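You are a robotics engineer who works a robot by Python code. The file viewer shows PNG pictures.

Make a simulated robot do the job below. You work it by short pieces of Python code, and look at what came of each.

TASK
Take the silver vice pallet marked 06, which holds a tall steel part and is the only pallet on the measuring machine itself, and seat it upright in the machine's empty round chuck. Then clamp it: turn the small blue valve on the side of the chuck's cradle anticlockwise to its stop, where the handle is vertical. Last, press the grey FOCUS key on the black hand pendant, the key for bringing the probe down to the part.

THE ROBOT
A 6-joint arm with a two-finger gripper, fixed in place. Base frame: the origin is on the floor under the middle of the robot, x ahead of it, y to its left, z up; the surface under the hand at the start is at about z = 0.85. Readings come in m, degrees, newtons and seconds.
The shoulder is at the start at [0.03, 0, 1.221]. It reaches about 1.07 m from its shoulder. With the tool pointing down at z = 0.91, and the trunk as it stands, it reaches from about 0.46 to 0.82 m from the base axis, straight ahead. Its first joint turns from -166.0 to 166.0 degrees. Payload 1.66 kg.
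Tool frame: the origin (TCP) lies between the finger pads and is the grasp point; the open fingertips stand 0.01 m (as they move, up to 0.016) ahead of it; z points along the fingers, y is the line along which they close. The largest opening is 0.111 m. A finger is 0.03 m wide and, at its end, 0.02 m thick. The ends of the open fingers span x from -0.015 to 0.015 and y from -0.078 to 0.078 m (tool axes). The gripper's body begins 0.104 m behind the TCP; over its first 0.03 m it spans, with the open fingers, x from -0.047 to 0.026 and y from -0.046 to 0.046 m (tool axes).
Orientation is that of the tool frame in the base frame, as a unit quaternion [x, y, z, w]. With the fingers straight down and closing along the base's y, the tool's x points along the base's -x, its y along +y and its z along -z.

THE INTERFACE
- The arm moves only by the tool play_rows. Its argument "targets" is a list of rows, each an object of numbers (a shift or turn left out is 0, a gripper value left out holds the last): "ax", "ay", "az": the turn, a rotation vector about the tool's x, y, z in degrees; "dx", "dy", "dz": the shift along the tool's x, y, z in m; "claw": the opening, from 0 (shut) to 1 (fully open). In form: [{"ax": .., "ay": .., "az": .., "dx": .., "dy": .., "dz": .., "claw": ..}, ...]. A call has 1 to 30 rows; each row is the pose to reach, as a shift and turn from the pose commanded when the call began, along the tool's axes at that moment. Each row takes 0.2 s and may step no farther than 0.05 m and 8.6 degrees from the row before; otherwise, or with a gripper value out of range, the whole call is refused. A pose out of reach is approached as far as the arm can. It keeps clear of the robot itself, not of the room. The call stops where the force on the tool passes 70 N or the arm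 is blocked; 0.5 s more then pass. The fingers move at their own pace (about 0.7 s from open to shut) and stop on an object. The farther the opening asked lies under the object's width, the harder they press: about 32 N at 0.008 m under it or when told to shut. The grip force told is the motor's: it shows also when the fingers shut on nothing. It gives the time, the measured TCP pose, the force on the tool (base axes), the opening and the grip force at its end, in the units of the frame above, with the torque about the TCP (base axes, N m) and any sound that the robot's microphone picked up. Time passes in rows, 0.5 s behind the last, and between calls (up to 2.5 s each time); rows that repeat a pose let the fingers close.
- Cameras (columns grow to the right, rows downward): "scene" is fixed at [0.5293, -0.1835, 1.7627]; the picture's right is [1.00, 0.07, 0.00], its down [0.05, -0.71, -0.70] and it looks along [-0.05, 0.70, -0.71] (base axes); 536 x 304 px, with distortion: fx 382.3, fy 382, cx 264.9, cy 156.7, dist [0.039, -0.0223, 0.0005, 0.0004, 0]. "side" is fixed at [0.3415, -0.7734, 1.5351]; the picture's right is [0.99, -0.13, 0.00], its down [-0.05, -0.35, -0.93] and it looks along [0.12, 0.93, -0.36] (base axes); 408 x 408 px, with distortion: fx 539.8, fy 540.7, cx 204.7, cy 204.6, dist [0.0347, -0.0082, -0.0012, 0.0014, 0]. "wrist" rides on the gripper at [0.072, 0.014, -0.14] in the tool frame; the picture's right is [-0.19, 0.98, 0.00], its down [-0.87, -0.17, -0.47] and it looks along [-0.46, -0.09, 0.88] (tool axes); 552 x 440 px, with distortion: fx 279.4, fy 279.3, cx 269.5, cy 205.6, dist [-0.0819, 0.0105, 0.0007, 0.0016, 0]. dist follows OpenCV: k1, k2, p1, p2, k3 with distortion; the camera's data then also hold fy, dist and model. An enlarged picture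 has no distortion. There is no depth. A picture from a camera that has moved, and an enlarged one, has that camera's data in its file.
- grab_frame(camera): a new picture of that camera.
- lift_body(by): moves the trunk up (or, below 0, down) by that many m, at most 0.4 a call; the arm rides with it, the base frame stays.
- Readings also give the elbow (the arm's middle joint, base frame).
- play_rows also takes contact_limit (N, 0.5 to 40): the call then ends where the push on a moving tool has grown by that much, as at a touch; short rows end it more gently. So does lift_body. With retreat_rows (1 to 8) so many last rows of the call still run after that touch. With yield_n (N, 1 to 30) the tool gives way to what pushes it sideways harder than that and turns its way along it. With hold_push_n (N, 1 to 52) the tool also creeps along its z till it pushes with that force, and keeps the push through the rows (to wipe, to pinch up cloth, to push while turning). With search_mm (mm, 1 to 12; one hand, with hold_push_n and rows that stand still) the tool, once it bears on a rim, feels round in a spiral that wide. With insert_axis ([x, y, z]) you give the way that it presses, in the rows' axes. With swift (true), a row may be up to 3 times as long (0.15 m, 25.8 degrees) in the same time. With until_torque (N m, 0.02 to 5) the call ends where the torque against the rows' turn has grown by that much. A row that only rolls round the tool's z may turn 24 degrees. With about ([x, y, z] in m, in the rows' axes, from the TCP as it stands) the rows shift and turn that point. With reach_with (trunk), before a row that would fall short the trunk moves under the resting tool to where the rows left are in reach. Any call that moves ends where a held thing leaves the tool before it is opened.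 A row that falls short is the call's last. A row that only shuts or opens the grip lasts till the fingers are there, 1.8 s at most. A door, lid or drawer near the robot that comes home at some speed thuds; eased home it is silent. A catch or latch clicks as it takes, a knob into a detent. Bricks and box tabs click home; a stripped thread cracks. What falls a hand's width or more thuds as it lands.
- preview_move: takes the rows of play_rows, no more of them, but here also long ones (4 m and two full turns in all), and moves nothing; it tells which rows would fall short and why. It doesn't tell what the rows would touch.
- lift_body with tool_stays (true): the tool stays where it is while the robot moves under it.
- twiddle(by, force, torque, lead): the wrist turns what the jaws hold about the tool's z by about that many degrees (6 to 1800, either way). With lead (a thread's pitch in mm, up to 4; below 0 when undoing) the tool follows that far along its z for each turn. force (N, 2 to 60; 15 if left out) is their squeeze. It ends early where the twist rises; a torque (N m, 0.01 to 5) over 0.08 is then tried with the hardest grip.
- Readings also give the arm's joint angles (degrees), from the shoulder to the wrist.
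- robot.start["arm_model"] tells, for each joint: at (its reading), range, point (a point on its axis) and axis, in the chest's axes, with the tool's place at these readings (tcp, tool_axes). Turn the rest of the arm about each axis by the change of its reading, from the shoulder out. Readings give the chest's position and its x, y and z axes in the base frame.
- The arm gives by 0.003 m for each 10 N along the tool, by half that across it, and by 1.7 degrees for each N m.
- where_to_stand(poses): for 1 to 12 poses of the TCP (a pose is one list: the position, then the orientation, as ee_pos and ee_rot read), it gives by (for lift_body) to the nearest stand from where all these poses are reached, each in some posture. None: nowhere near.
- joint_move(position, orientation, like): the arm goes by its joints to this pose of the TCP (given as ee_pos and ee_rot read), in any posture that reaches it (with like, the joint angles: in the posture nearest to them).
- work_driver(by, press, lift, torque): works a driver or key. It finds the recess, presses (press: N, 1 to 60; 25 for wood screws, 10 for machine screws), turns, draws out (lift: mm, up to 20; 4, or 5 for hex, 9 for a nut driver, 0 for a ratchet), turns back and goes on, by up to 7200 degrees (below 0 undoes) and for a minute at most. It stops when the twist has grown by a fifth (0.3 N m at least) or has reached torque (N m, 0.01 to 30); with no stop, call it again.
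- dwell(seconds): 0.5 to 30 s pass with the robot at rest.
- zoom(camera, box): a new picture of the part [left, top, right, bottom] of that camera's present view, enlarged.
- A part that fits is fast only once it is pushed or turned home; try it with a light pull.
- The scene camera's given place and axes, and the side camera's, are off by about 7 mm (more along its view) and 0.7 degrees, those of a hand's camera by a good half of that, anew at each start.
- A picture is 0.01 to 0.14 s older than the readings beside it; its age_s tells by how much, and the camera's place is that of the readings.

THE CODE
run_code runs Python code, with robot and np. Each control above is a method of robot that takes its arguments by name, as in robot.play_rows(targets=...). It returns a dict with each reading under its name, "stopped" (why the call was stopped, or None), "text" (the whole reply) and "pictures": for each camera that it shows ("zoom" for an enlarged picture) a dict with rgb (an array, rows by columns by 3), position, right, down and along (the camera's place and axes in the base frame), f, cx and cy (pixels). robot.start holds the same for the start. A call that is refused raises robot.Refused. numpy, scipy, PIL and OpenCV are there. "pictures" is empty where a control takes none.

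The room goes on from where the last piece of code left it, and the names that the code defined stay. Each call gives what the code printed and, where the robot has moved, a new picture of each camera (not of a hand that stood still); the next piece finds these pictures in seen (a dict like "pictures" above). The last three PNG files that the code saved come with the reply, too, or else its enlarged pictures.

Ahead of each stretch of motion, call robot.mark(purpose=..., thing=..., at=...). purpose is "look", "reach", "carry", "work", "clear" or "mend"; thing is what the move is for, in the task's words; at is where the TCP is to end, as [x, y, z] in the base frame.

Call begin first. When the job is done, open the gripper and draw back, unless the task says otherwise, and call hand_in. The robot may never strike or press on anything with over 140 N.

Request:
begin()

```text
The code runs in /workdir/runs/start0.
t: 0.0
ee_pos: [0.2589, 0.4147, 1.2057]
ee_rot: [0.0, 1.0, 0.0, 0.0]
ft_force: [-0.3, -0.4, 0.3]
moment: [0.0, -0.01, -0.04]
gripper_width: 0.1109
grip_force: 0.1
joint angles: [-61.0, 8.7, 0.0, 113.2, 0.0, 90.0, 61.0]
elbow: [0.0589, 0.0496, 1.5923]
trunk travel left (down, up): [-0.218, 0.372]
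chest position: [0.0, -0.0005, 1.2201]
chest axes: [[1.0, 0.0004, 0.0], [-0.0004, 1.0, 0.0], [0.0, 0.0, 1.0]]
at 0 s; pictures: scene, wrist, side
```

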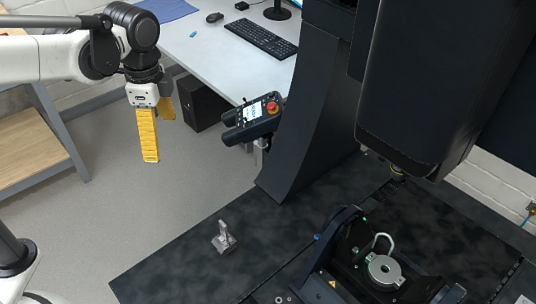

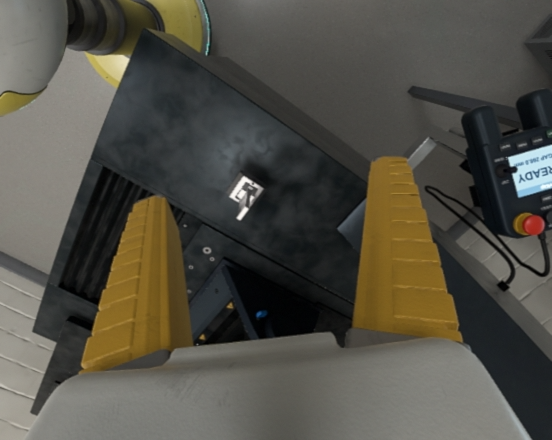

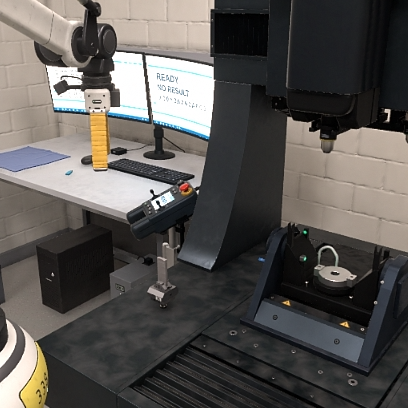

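```python
import numpy as np, cv2
from PIL import Image
print(robot.start.keys())
print(robot.start['arm_model'])
for k,p in robot.start['pictures'].items():
    print(k,{a:b for a,b in p.items() if a!='rgb'})
def save(p,name,s=1):
    im=Image.fromarray(p['rgb'])
    if s!=1: im=im.resize((int(im.width*s),int(im.height*s)),Image.BICUBIC)
    im.save(name)
z1=robot.zoom(camera='scene',box=[195,205,255,265])['pictures']['zoom']
print({a:b for a,b in z1.items() if a!='rgb'}, z1['rgb'].shape)
z2=robot.zoom(camera='side',box=[128,245,196,313])['pictures']['zoom']
z3=robot.zoom(camera='wrist',box=[205,155,297,228])['pictures']['zoom']
```

```text
dict_keys(['stopped', 'text', 't', 'ee_pos', 'ee_rot', 'ft_force', 'moment', 'gripper_width', 'grip_force', 'joint angles', 'elbow', 'trunk travel left (down, up)', 'chest position', 'chest axes', 'pictures', 'arm_model'])
{'at': [-61.0, 8.7, 0.0, 113.24, 0.0, 90.0, 60.97], 'range': [[-164.0, 164.0], [-52.0, 84.0], [0.0, 0.0], [28.0, 167.0], [-164.0, 164.0], [-115.0, 115.0], [-172.0, 172.0]], 'point': [[0.03, 0.0, -0.1675], [0.03, 0.0, 0.0], [0.0382, 0.0149, 0.111], [0.0575, 0.0495, 0.3701], [0.2114, 0.3273, 0.2337], [0.2599, 0.4147, 0.2337], [0.2599, 0.4147, 0.1687]], 'axis': [[0.0, 0.0, -1.0], [0.0, 0.0, 0.0], [0.0, 0.0, 0.0], [0.0, 0.0, 0.0], [0.4849, 0.8746, 0.0], [-0.8746, 0.4849, -0.0001], [0.0001, 0.0, -1.0]], 'slides': [False, False, False, False, False, False, False], 'tcp': [0.2599, 0.4147, -0.0162], 'tool_axes': [[-1.0, -0.0004, -0.0001], [-0.0004, 1.0, 0.0], [0.0001, 0.0, -1.0]]}
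scene {'position': array([ 0.5293, -0.1835,  1.7627]), 'right': array([0.9976, 0.0692, 0.    ]), 'down': array([ 0.0492, -0.7093, -0.7032]), 'along': array([-0.0487,  0.7015, -0.711 ]), 'f': 382.3, 'cx': 264.9, 'cy': 156.7, 'fy': 382.0, 'dist': array([ 0.039 , -0.0223,  0.0005,  0.0004,  0.    ]), 'model': 'radial', 'age_s': 0.078}
wrist {'position': array([0.189 , 0.4291, 1.3454]), 'right': array([ 1.883e-01,  9.822e-01, -3.000e-04]), 'down': array([ 0.8657, -0.1658,  0.4723]), 'along': array([ 0.4637, -0.0891, -0.8814]), 'f': 279.4, 'cx': 269.5, 'cy': 205.6, 'fy': 279.3, 'dist': array([-0.0819,  0.0105,  0.0007,  0.0016,  0.    ]), 'model': 'radial', 'age_s': 0.029}
side {'position': array([ 0.3415, -0.7734,  1.5351]), 'right': array([ 0.9917, -0.1286,  0.    ]), 'down': array([-0.0458, -0.3533, -0.9344]), 'along': array([ 0.1202,  0.9266, -0.3563]), 'f': 539.8, 'cx': 204.7, 'cy': 204.6, 'fy': 540.7, 'dist': array([ 0.0347, -0.0082, -0.0012,  0.0014,  0.    ]), 'model': 'radial', 'age_s': 0.088}
{'position': array([ 0.5293, -0.1835,  1.7627]), 'right': array([0.9976, 0.0692, 0.    ]), 'down': array([ 0.0492, -0.7093, -0.7032]), 'along': array([-0.0487,  0.7015, -0.711 ]), 'f': 1960.1, 'cx': 472.0, 'cy': -247.4, 'age_s': 0.078} (306, 536, 3)
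at 0 s; pictures: 002_zoom.png, 003_zoom.png, 004_zoom.png
```

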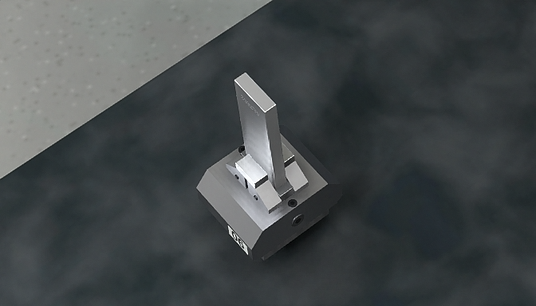

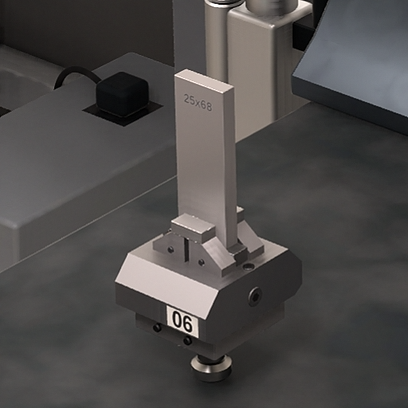

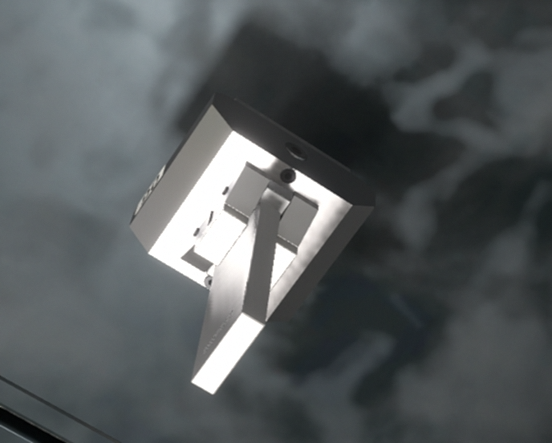

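```python
z4=robot.zoom(camera='scene',box=[290,195,470,304])['pictures']['zoom']
z5=robot.zoom(camera='side',box=[240,210,408,378])['pictures']['zoom']
z6=robot.zoom(camera='scene',box=[350,240,420,295])['pictures']['zoom']
save(z4,'a.png',2);save(z5,'b.png',2);save(z6,'c.png',2)
```

```text
at 0 s; pictures: a.png, b.png, c.png
```

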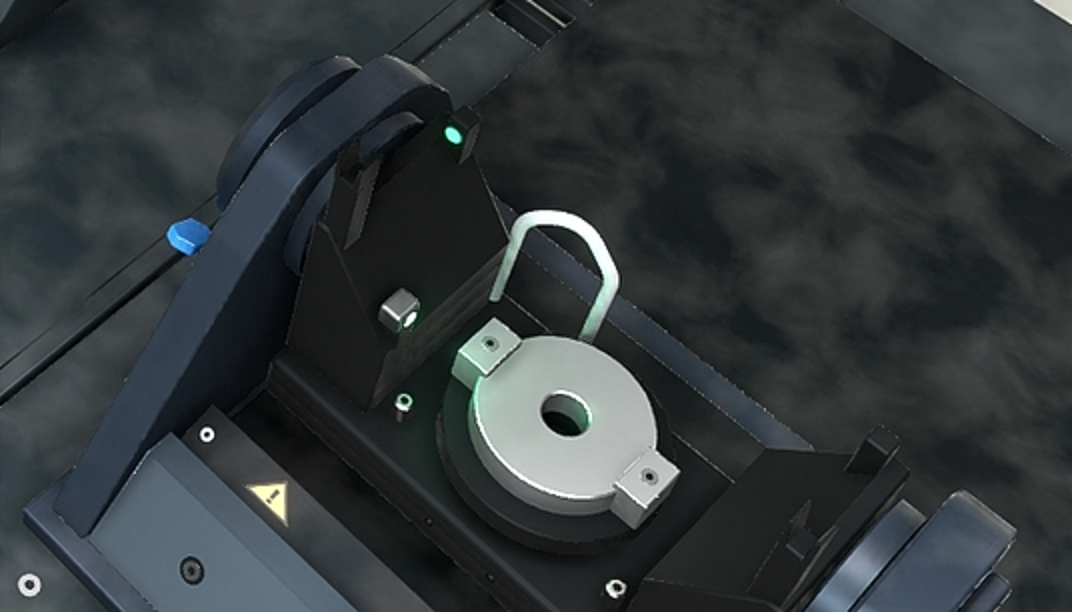

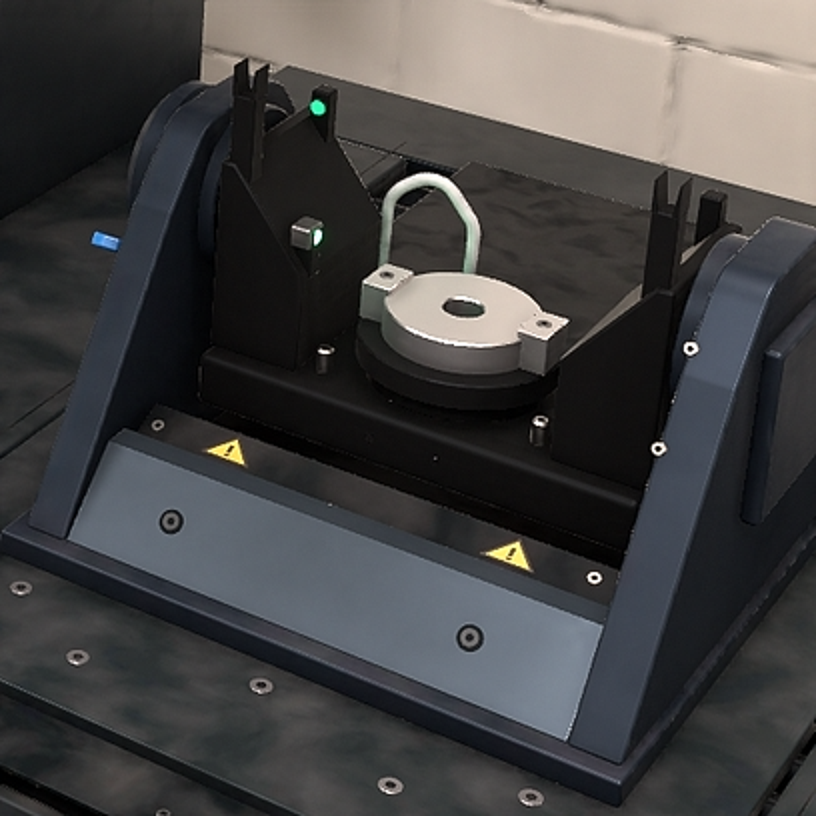

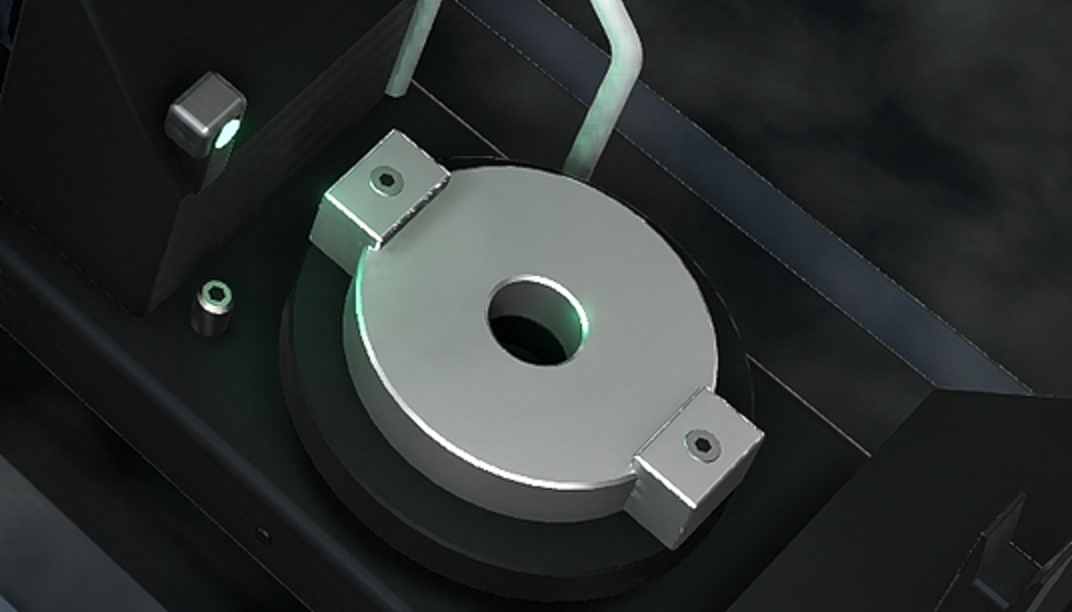

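```python
z7=robot.zoom(camera='scene',box=[212,85,292,155])['pictures']['zoom']
z8=robot.zoom(camera='side',box=[122,170,202,250])['pictures']['zoom']
z9=robot.zoom(camera='wrist',box=[215,275,307,348])['pictures']['zoom']
save(z7,'a.png',2);save(z8,'b.png',2);save(z9,'c.png',2)
```

```text
at 0 s; pictures: a.png, b.png, c.png
```

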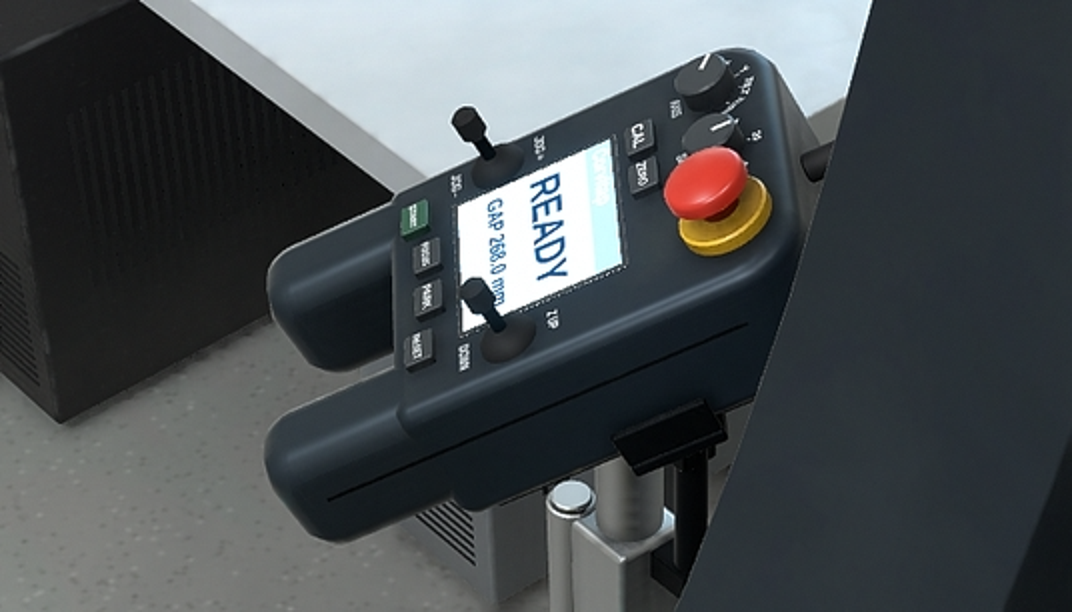

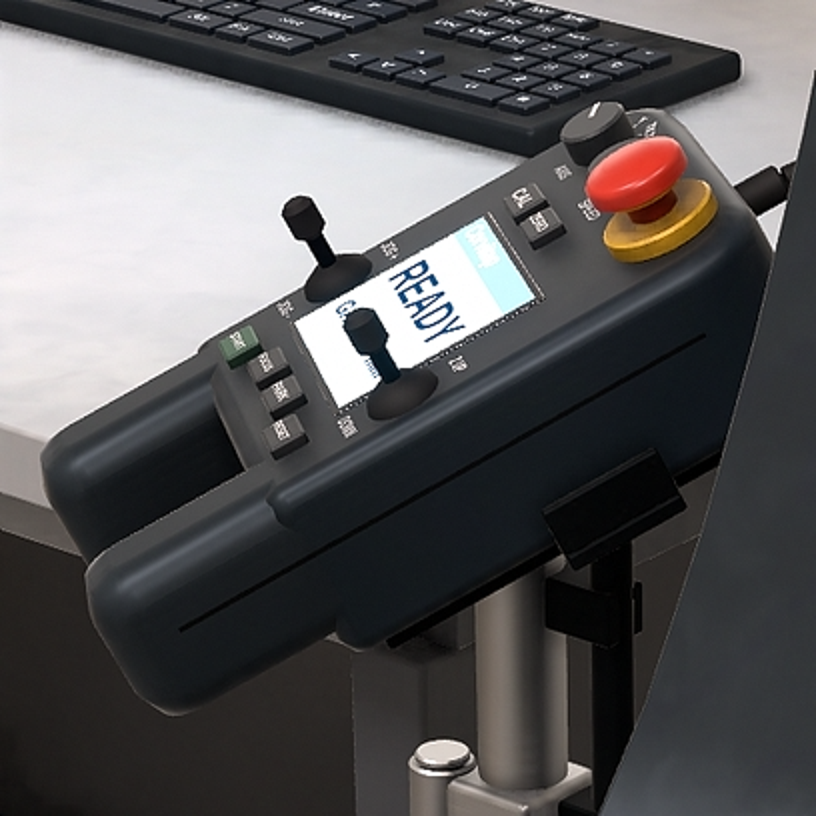

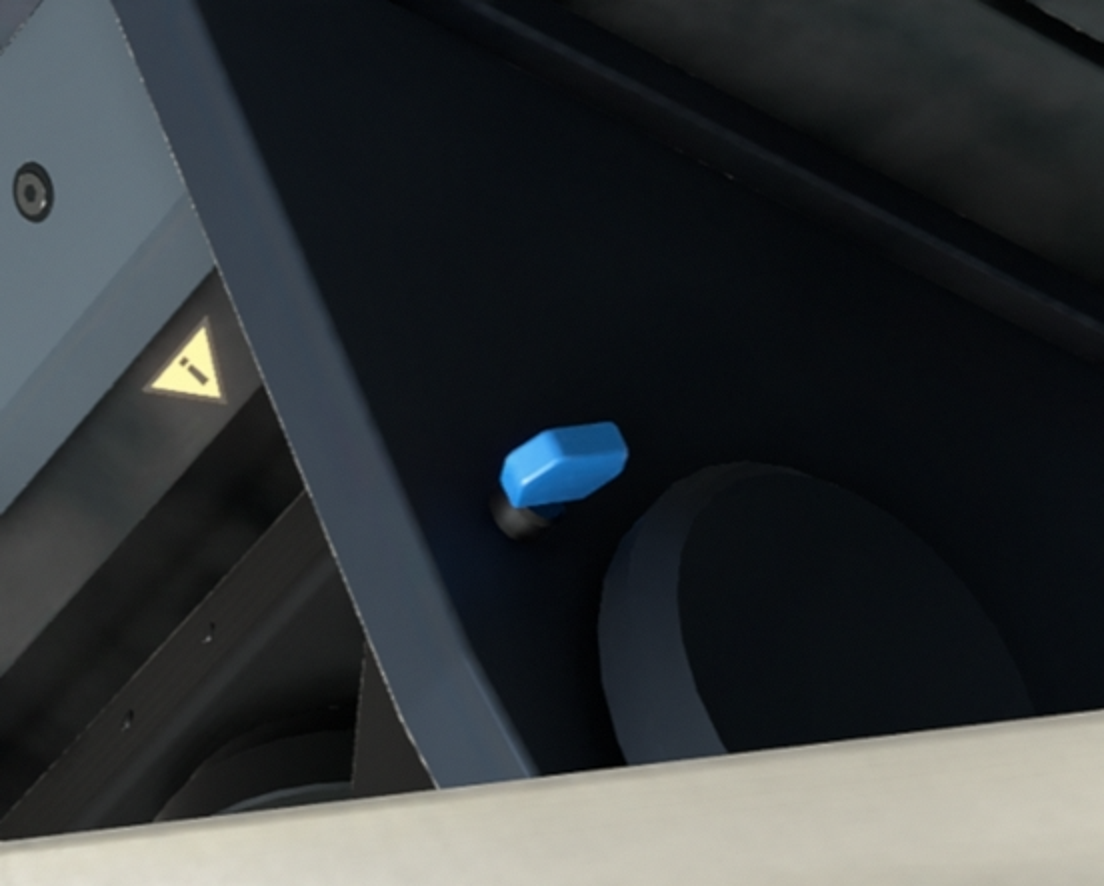

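```python
S=robot.start['pictures']
za=robot.zoom(camera='wrist',box=[430,80,552,250])['pictures']['zoom']
save(S['scene'],'a.png',2.5);save(S['side'],'b.png',2.5);save(za,'c.png',2)
```

```text
at 0 s; pictures: a.png, b.png, c.png
```

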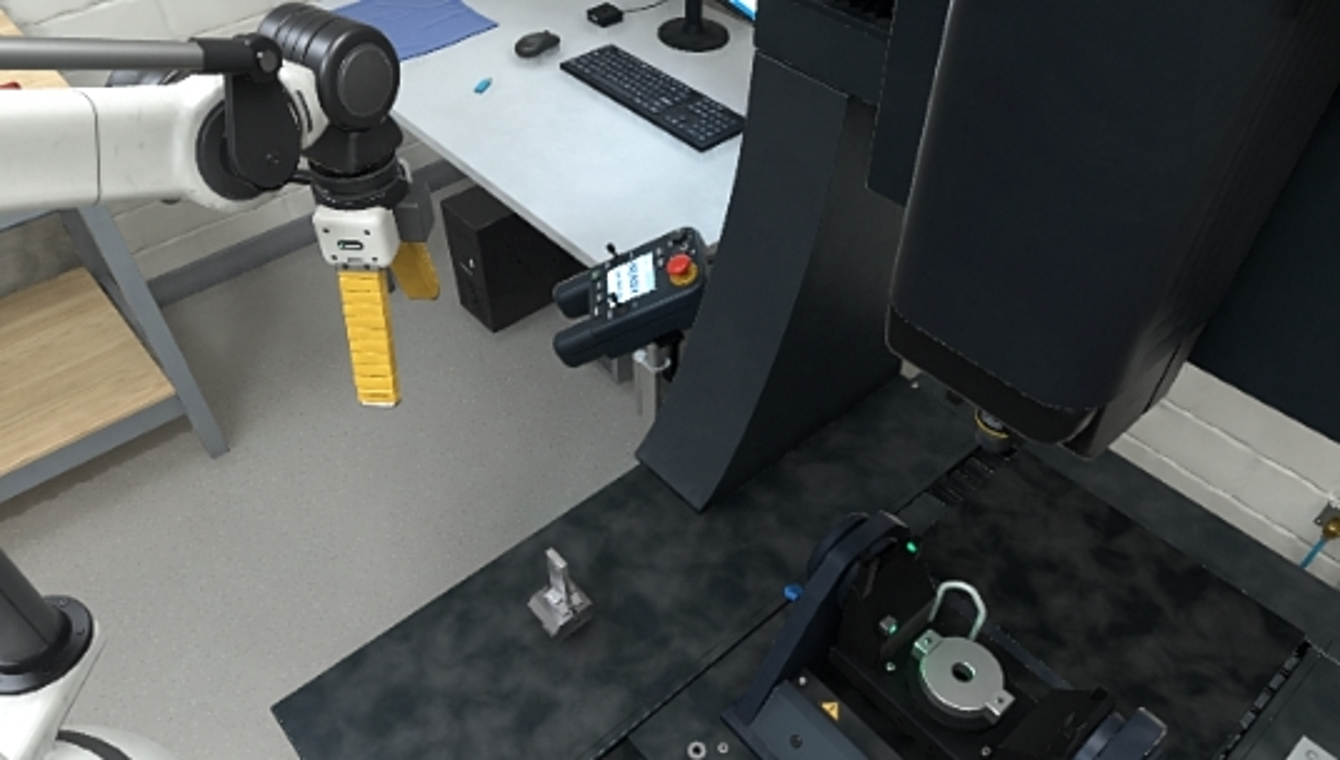

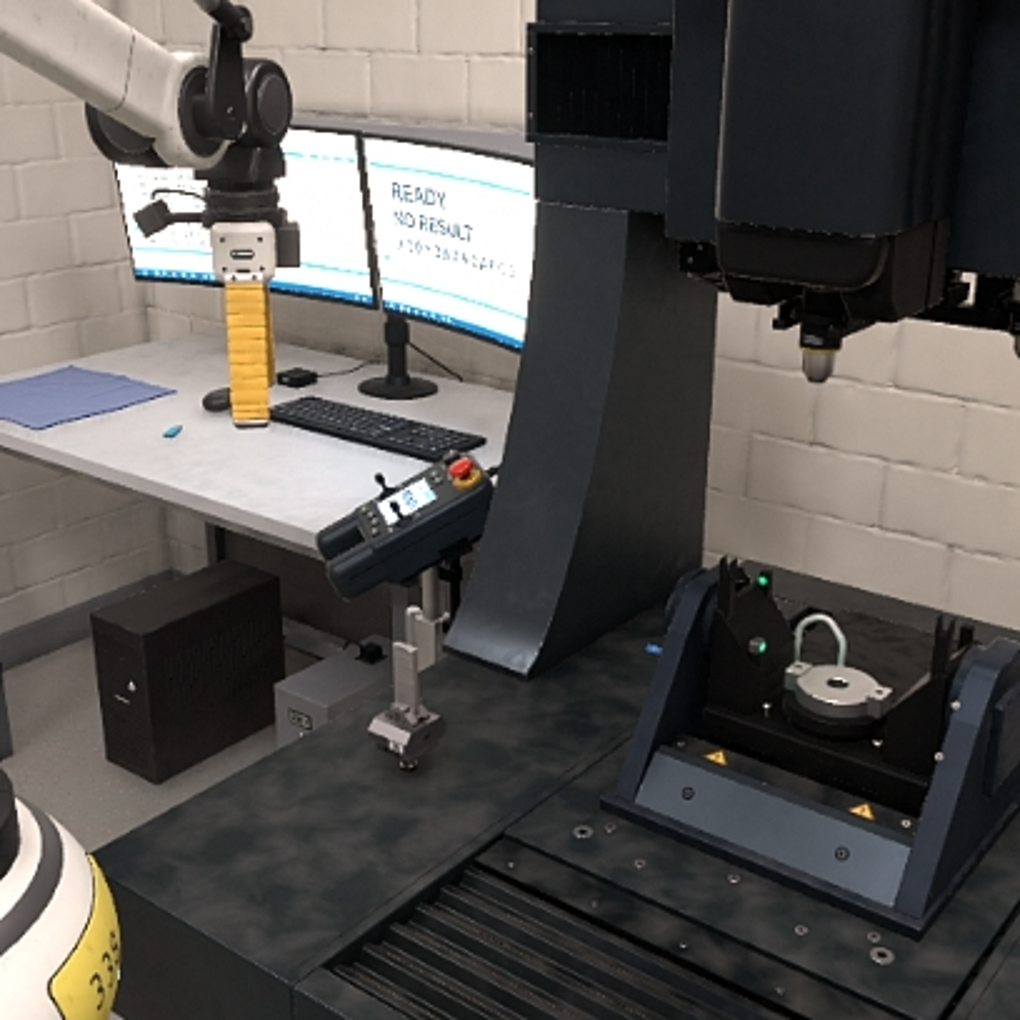

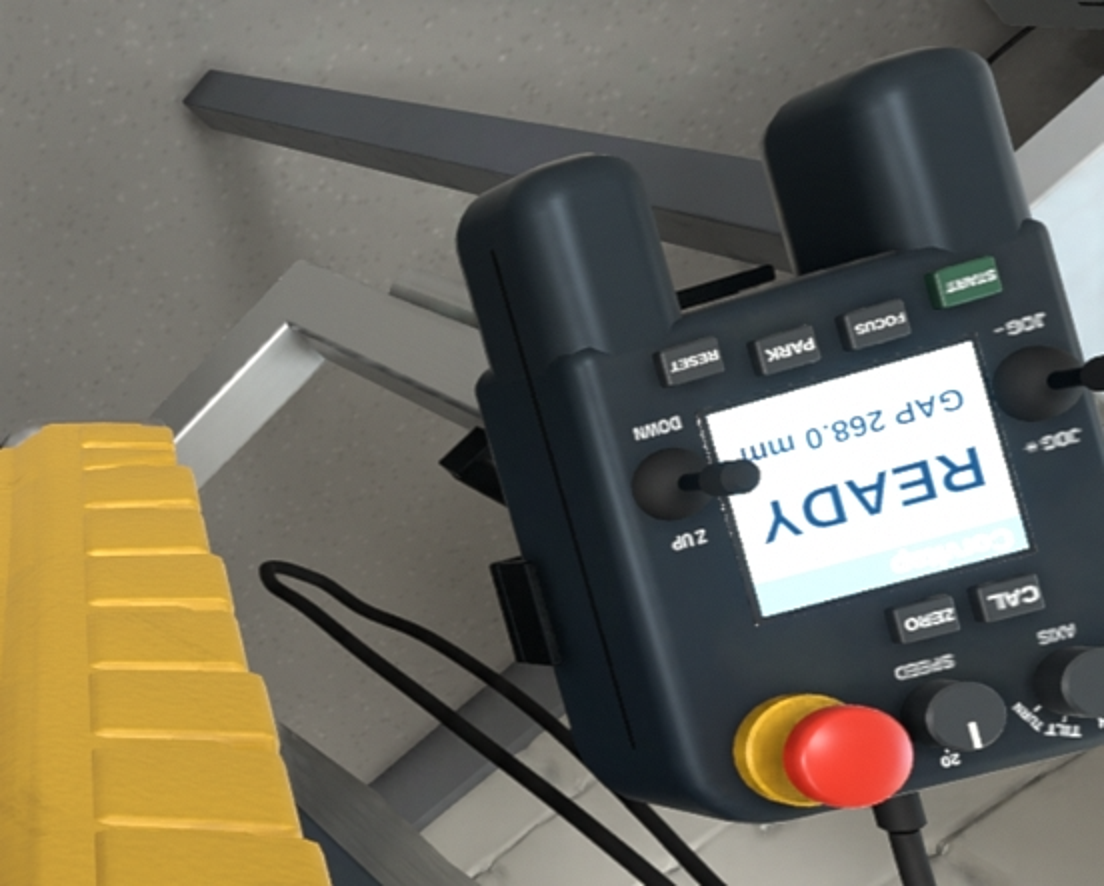

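```python
from scipy.spatial.transform import Rotation as Rot
from scipy.optimize import least_squares
np.set_printoptions(precision=4,suppress=True,linewidth=150)
def camR(p):
    M=np.array([p['right'],p['down'],p['along']],float).T
    U,_,Vt=np.linalg.svd(M); return U@Vt
def nrm(p,uv):
    if 'dist' in p and p.get('dist') is not None:
        K=np.array([[p['f'],0,p['cx']],[0,p.get('fy',p['f']),p['cy']],[0,0,1]])
        x=cv2.undistortPoints(np.array([[uv]],float),K,np.array(p['dist']))[0,0]
    else: x=np.array([(uv[0]-p['cx'])/p['f'],(uv[1]-p['cy'])/p['f']])
    return np.array([x[0],x[1],1.])
def ray(p,uv):
    d=camR(p)@nrm(p,uv); return np.array(p['position'],float),d/np.linalg.norm(d)
def tri(obs,rayf=None):
    rayf=rayf or ray
    A=np.zeros((3,3));b=np.zeros(3);rs=[rayf(p,uv) for p,uv in obs]
    for o,d in rs:
        M=np.eye(3)-np.outer(d,d);A+=M;b+=M@o
    X=np.linalg.solve(A,b)
    return X,[round(1000*np.linalg.norm(np.cross(X-o,d)),1) for o,d in rs]
for z,c in [(z1,'scene'),(z2,'side'),(z3,'wrist'),(z4,'scene'),(z5,'side'),(z6,'scene'),(z7,'scene'),(z8,'side'),(z9,'wrist'),(za,'wrist')]: z['cam']=c
for c in S: S[c]['cam']=c
h=lambda u,v,s=2:((u+.5)/s-.5,(v+.5)/s-.5)
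P={
'A':[(z1,(234,80)),(z2,(175,74)),(z3,(243,313))],
'B':[(z1,(245,72)),(z2,(187,69)),(z3,(265,324))],
'C':[(z1,(276,104)),(z2,(234,87)),(z3,(213,394))],
'D':[(z1,(265,112)),(z2,(223,93)),(z3,(191,381))],
'hole':[(z6,h(538,320)),(z5,h(464,307))],
'lug1':[(z6,h(386,180)),(z5,h(386,274))],
'lug2':[(z6,h(703,445)),(z5,h(544,323))],
'warn1':[(z4,h(272,499)),(z5,h(229,453)),(z9,h(193,369))],
'scr1':[(z4,h(191,570)),(z5,h(171,521)),(z9,h(33,192))],
'valve':[(z4,h(188,236)),(z5,h(105,240)),(z9,h(565,462))],
'focus':[(z7,h(425,254)),(z8,h(267,362)),(za,h(880,323))],
'start':[(z7,h(414,216)),(z8,h(237,341)),(za,h(970,280))],
'park':[(z7,h(426,296)),(z8,h(281,392)),(za,h(790,349))],
'reset':[(z7,h(418,346)),(z8,h(283,431)),(za,h(694,360))],
'cal':[(z7,h(637,135)),(z8,h(522,197)),(za,h(1013,597))],
'zero':[(z7,h(642,173)),(z8,h(540,222)),(za,h(929,620))],
'estop':[(z7,h(705,181)),(z8,h(636,168)),(za,h(853,757))],
}
for k,o in P.items(): print(k,*tri(o), '| scene+side',tri(o[:2])[0])
```

```text
A [0.3769 0.3573 0.9779] [np.float64(2.9), np.float64(2.3), np.float64(1.4)] | scene+side [0.3762 0.3643 0.9723]
B [0.3815 0.3621 0.9775] [np.float64(3.3), np.float64(2.5), np.float64(1.6)] | scene+side [0.3809 0.3698 0.9716]
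C [0.3989 0.3445 0.9776] [np.float64(3.4), np.float64(2.7), np.float64(1.7)] | scene+side [0.3984 0.3527 0.971 ]
D [0.3943 0.3399 0.9775] [np.float64(3.3), np.float64(2.5), np.float64(1.6)] | scene+side [0.3938 0.3476 0.9713]
hole [0.7756 0.2743 0.9511] [np.float64(0.7), np.float64(0.7)] | scene+side [0.7756 0.2743 0.9511]
lug1 [0.7468 0.3019 0.956 ] [np.float64(0.6), np.float64(0.6)] | scene+side [0.7468 0.3019 0.956 ]
lug2 [0.803  0.2461 0.9558] [np.float64(0.6), np.float64(0.6)] | scene+side [0.803  0.2461 0.9558]
warn1 [0.6595 0.25   0.9   ] [np.float64(4.2), np.float64(3.3), np.float64(2.2)] | scene+side [0.662  0.2593 0.8905]
scr1 [0.6263 0.2247 0.8822] [np.float64(4.3), np.float64(3.1), np.float64(2.3)] | scene+side [0.6285 0.2335 0.8729]
valve [0.6186 0.3331 0.9698] [np.float64(3.5), np.float64(2.8), np.float64(1.8)] | scene+side [0.6204 0.3422 0.9621]
focus [0.3707 0.8382 0.925 ] [np.float64(4.2), np.float64(3.6), np.float64(2.9)] | scene+side [0.3684 0.8557 0.9153]
start [0.3626 0.8651 0.9222] [np.float64(4.2), np.float64(3.8), np.float64(3.1)] | scene+side [0.36  0.884 0.912]
park [0.3742 0.8123 0.925 ] [np.float64(4.4), np.float64(3.8), np.float64(3.0)] | scene+side [0.3718 0.8301 0.915 ]
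reset [0.3737 0.7853 0.9225] [np.float64(4.3), np.float64(3.5), np.float64(2.7)] | scene+side [0.3716 0.8024 0.9128]
cal [0.4528 0.8634 0.9677] [np.float64(4.8), np.float64(4.3), np.float64(3.0)] | scene+side [0.4516 0.8853 0.9564]
zero [0.4566 0.8397 0.9676] [np.float64(4.8), np.float64(4.3), np.float64(2.9)] | scene+side [0.4554 0.8611 0.9563]
estop [0.4827 0.7987 0.9976] [np.float64(4.2), np.float64(3.7), np.float64(2.3)] | scene+side [0.4822 0.8167 0.9881]
at 0 s; pictures: none, as the robot has not moved
```

```python
from PIL import ImageDraw
def crop(p,box,s,name,grid=20,gamma=1.0,pts=None):
    a=p['rgb'].astype(float)/255
    a=(a**gamma*255).astype(np.uint8)
    im=Image.fromarray(a).crop(box); im=im.resize((im.width*s,im.height*s),Image.BICUBIC)
    d=ImageDraw.Draw(im)
    if grid:
        for u in range(-(-box[0]//grid)*grid,box[2],grid):
            x=(u-box[0]+.5)*s; d.line([(x,0),(x,8)],fill=(255,255,0)); d.text((x+2,8),str(u),fill=(255,255,0))
            for v in range(-(-box[1]//grid)*grid,box[3],grid):
                y=(v-box[1]+.5)*s; d.ellipse([x-1,y-1,x+1,y+1],fill=(255,255,0))
        for v in range(-(-box[1]//grid)*grid,box[3],grid):
            y=(v-box[1]+.5)*s; d.line([(0,y),(8,y)],fill=(255,255,0)); d.text((10,y-4),str(v),fill=(255,255,0))
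    for q in (pts if pts is not None else []):
        x=(q[0]-box[0]+.5)*s;y=(q[1]-box[1]+.5)*s
        d.line([(x-5,y),(x+5,y)],fill=(255,0,0));d.line([(x,y-5),(x,y+5)],fill=(255,0,0))
    im.save(name)
crop(z1,(170,55,370,285),4,'a.png',gamma=.7)
crop(z2,(90,180,320,400),4,'b.png',gamma=.7)
crop(z3,(110,75,400,410),3,'c.png',gamma=.7)
```

```text
at 0 s; pictures: a.png, b.png, c.png
```

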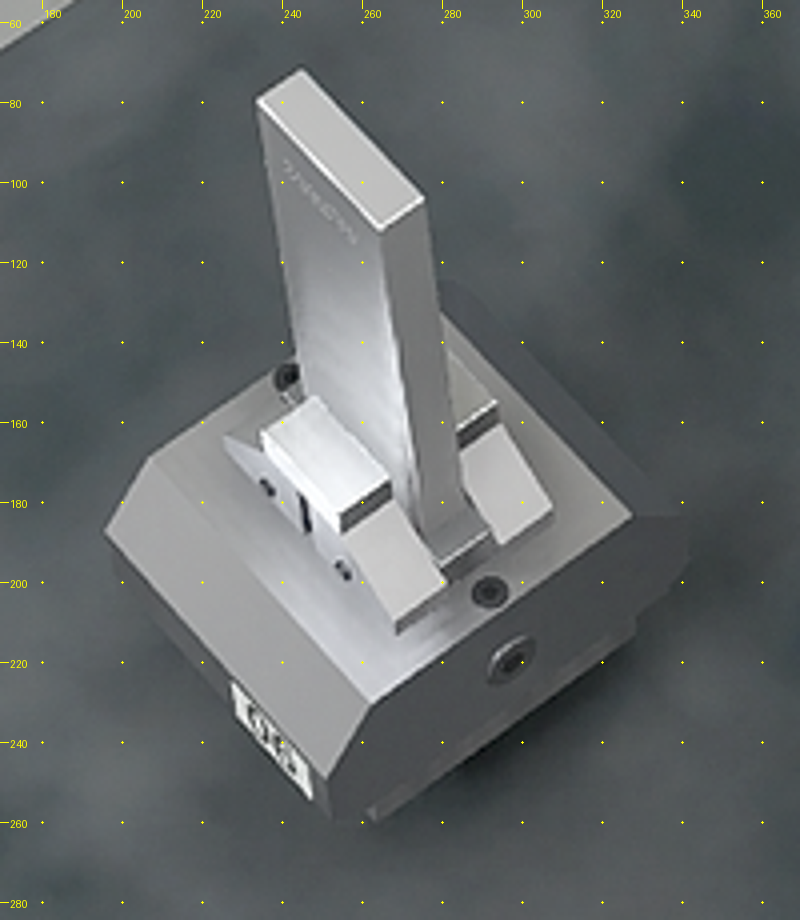

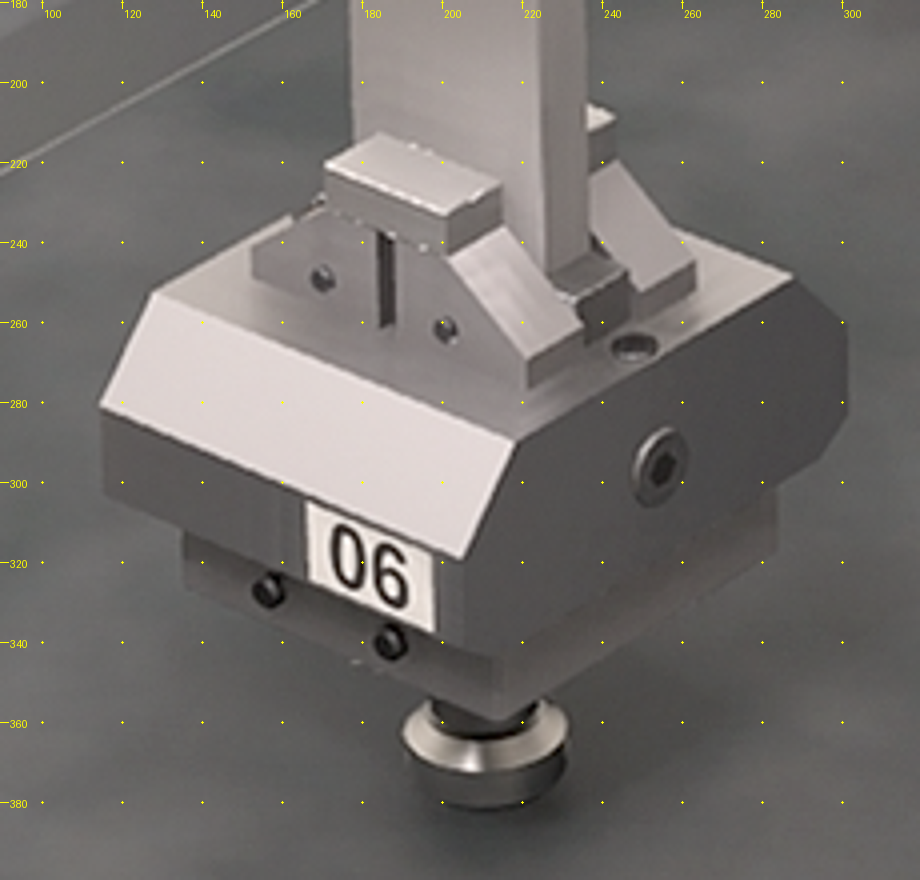

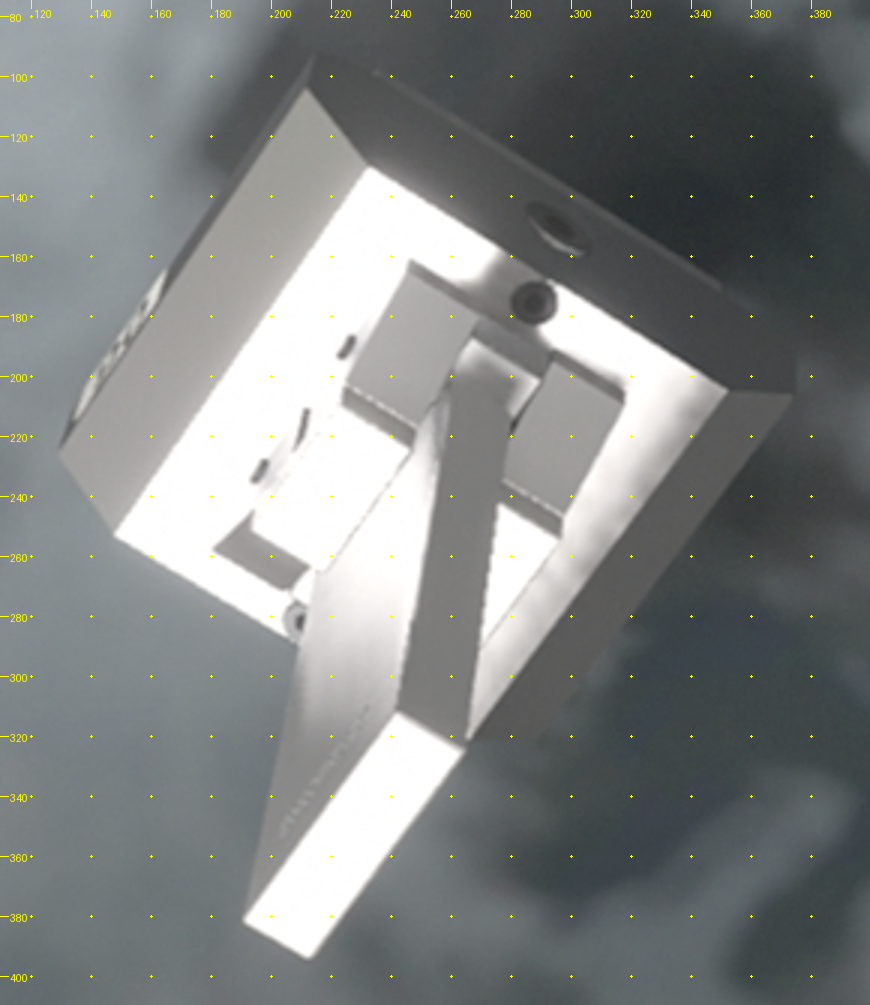

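```python
P.update({
'A':[(z1,(233.3,79.7)),(z2,(175,74)),(z3,(242,311.5))],
'B':[(z1,(245,71.5)),(z2,(187,69)),(z3,(264.5,324.3))],
'C':[(z1,(275.8,104)),(z2,(234,87)),(z3,(212.7,394.3))],
'D':[(z1,(264.8,112)),(z2,(223,93)),(z3,(190.5,381))],
'FL':[(z1,(206.7,169)),(z2,(127.5,252.5)),(z3,(232.5,130))],
'FR':[(z1,(262,229.5)),(z2,(218,290)),(z3,(147.5,252.5))],
'BR':[(z1,(327.5,183.5)),(z2,(288,248.5))],
'FL2':[(z1,(195.5,187)),(z2,(114.3,280.5)),(z3,(211.5,104))],
'FR2':[(z1,(251.3,248.5)),(z2,(205,319)),(z3,(129,226))],
'sR':[(z1,(292,202.3)),(z2,(247.8,266)),(z3,(210.5,282))],
'sL':[(z1,(242,148.5)),(z3,(287.5,175))],
})
CAM=['scene','side','wrist']
corr={c:np.zeros(6) for c in CAM}
def campose(p,cr=None):
    c=(cr or corr)[p['cam']]; R=camR(p)
    return np.array(p['position'],float)+R@c[:3], R@Rot.from_rotvec(c[3:]).as_matrix()
def rayc(p,uv):
    o,R=campose(p); d=R@nrm(p,uv); return o,d/np.linalg.norm(d)
def proj(p,X,cr=None):
    o,R=campose(p,cr); x=R.T@(np.array(X)-o)
    if p.get('dist') is not None:
        K=np.array([[p['f'],0,p['cx']],[0,p.get('fy',p['f']),p['cy']],[0,0,1]])
        return cv2.projectPoints(x[None],np.zeros(3),np.zeros(3),K,np.array(p['dist']))[0][0,0]
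    return np.array([p['f']*x[0]/x[2]+p['cx'],p['f']*x[1]/x[2]+p['cy']])
def tric(obs):
    X,e=tri(obs,rayc); return X,[float(a) for a in e]
def onz(p,uv,z):
    o,d=rayc(p,uv); return o+d*(z-o[2])/d[2]
def BA(P,extra=None,verbose=True):
    global corr
    keys=list(P); X0=np.array([tric(P[k])[0] for k in keys])
    sig={'scene':[.004,.004,.007]+[np.radians(.45)]*3,'side':[.004,.004,.007]+[np.radians(.45)]*3,'wrist':[.0023,.0023,.004]+[np.radians(.25)]*3}
    def res(x):
        cr={c:x[6*i:6*i+6] for i,c in enumerate(CAM)}; r=[]
        for c in CAM: r+=list(cr[c]/sig[c])
        X=x[18:].reshape(-1,3)
        for k,Xk in zip(keys,X):
            for p,uv in P[k]:
                dist=np.linalg.norm(Xk-p['position'])
                s=np.hypot(1.0,(0.0003/dist*p['f']) if p['cam']=='wrist' else 0)
                r+=list((proj(p,Xk,cr)-uv)/s)
        if extra: r+=extra(cr,dict(zip(keys,X)))
        return np.array(r)
    x0=np.r_[np.concatenate([corr[c] for c in CAM]),X0.ravel()]
    s=least_squares(res,x0,loss='soft_l1',f_scale=2,x_scale=0.001)
    corr={c:s.x[6*i:6*i+6] for i,c in enumerate(CAM)}
    C=np.linalg.inv(s.jac.T@s.jac); sd=np.sqrt(np.diag(C))
    X=dict(zip(keys,s.x[18:].reshape(-1,3)))
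    for i,c in enumerate(CAM): print(c,corr[c][:3]*1000,np.degrees(corr[c][3:]),'sd',sd[6*i:6*i+3]*1000)
    if verbose:
        for i,k in enumerate(keys): print(k,X[k],'sd',np.round(sd[18+3*i:21+3*i]*1000,1),[round(float(np.linalg.norm(proj(p,X[k])-uv)),1) for p,uv in P[k]])
    return X
X=BA(P)
def Z(cam,box):
    z=robot.zoom(camera=cam,box=[int(round(b)) for b in box])['pictures']['zoom']; z['cam']=cam; return z
zb=Z('scene',[340,100,480,200]); zc=Z('side',[268,50,408,190]); zd=Z('side',[20,0,180,180])
crop(zb,(0,0,536,306),2,'a.png',gamma=.55,grid=40);crop(zc,(0,0,408,408),2,'b.png',gamma=.55,grid=40);crop(zd,(0,0,408,408),2,'c.png',gamma=.7,grid=40)
```

```text
scene [ 1.7834  0.4951 -1.0094] [-0.2049 -0.0765  0.055 ] sd [2.9747 2.6353 3.9927]
side [-3.7234  1.2002  0.3204] [ 0.2009  0.1584 -0.3067] sd [3.2956 3.1137 5.6862]
wrist [ 0.2142  0.6455 -0.4157] [ 0.0435  0.0131 -0.2802] sd [2.2118 2.177  3.2932]
A [0.3773 0.3559 0.9788] sd [2.9 2.6 3.7] [1.0, 1.0, 0.7]
B [0.3821 0.3608 0.9785] sd [2.9 2.7 3.7] [0.6, 0.9, 0.7]
C [0.3994 0.3432 0.9785] sd [2.9 2.7 3.7] [0.3, 0.2, 0.2]
D [0.3948 0.3385 0.9784] sd [2.9 2.6 3.7] [0.2, 0.5, 0.6]
hole [0.7717 0.2634 0.9623] sd [4.  3.3 4.4] [0.1, 0.1]
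lug1 [0.7434 0.2906 0.9671] sd [3.9 3.3 4.4] [0.1, 0.2]
lug2 [0.7988 0.2357 0.967 ] sd [4.1 3.3 4.4] [0.0, 0.0]
warn1 [0.6601 0.2494 0.9014] sd [3.7 3.1 4.3] [0.2, 0.1, 0.2]
scr1 [0.6269 0.2238 0.8835] sd [3.6 3.1 4.3] [0.2, 0.3, 0.3]
valve [0.6193 0.3326 0.9706] sd [3.5 2.9 4. ] [1.4, 1.5, 0.2]
focus [0.3704 0.8348 0.9268] sd [3.6 5.1 5.3] [0.3, 0.1, 0.2]
start [0.3622 0.861  0.9243] sd [3.6 5.3 5.4] [0.6, 0.6, 0.1]
park [0.3739 0.8091 0.9267] sd [3.6 4.8 5.2] [0.3, 0.2, 0.4]
reset [0.3735 0.7822 0.9242] sd [3.5 4.6 5.1] [0.1, 0.1, 0.2]
cal [0.4523 0.8607 0.969 ] sd [3.8 5.2 5.1] [0.3, 0.1, 0.1]
zero [0.4561 0.8373 0.9688] sd [3.7 5.  5. ] [0.4, 0.3, 0.3]
estop [0.4822 0.7969 0.9986] sd [3.7 4.6 4.7] [0.7, 0.6, 0.4]
FL [0.3572 0.3518 0.9046] sd [3.  2.8 4. ] [0.5, 0.5, 0.5]
FR [0.3904 0.3185 0.9049] sd [3.  2.8 3.9] [0.6, 0.3, 0.4]
BR [0.4196 0.3471 0.9049] sd [3.1 3.  4.1] [0.1, 0.1]
FL2 [0.3515 0.3461 0.8958] sd [3.  2.8 4. ] [0.1, 0.4, 0.5]
FR2 [0.385  0.3129 0.8958] sd [3.  2.8 4. ] [0.6, 0.4, 0.3]
sR [0.4031 0.3346 0.9054] sd [3.  2.8 4. ] [0.6, 0.5, 0.4]
sL [0.3735 0.3644 0.9053] sd [3.  2.8 4. ] [0.0, 0.0]
at 0 s; pictures: a.png, b.png, c.png
```

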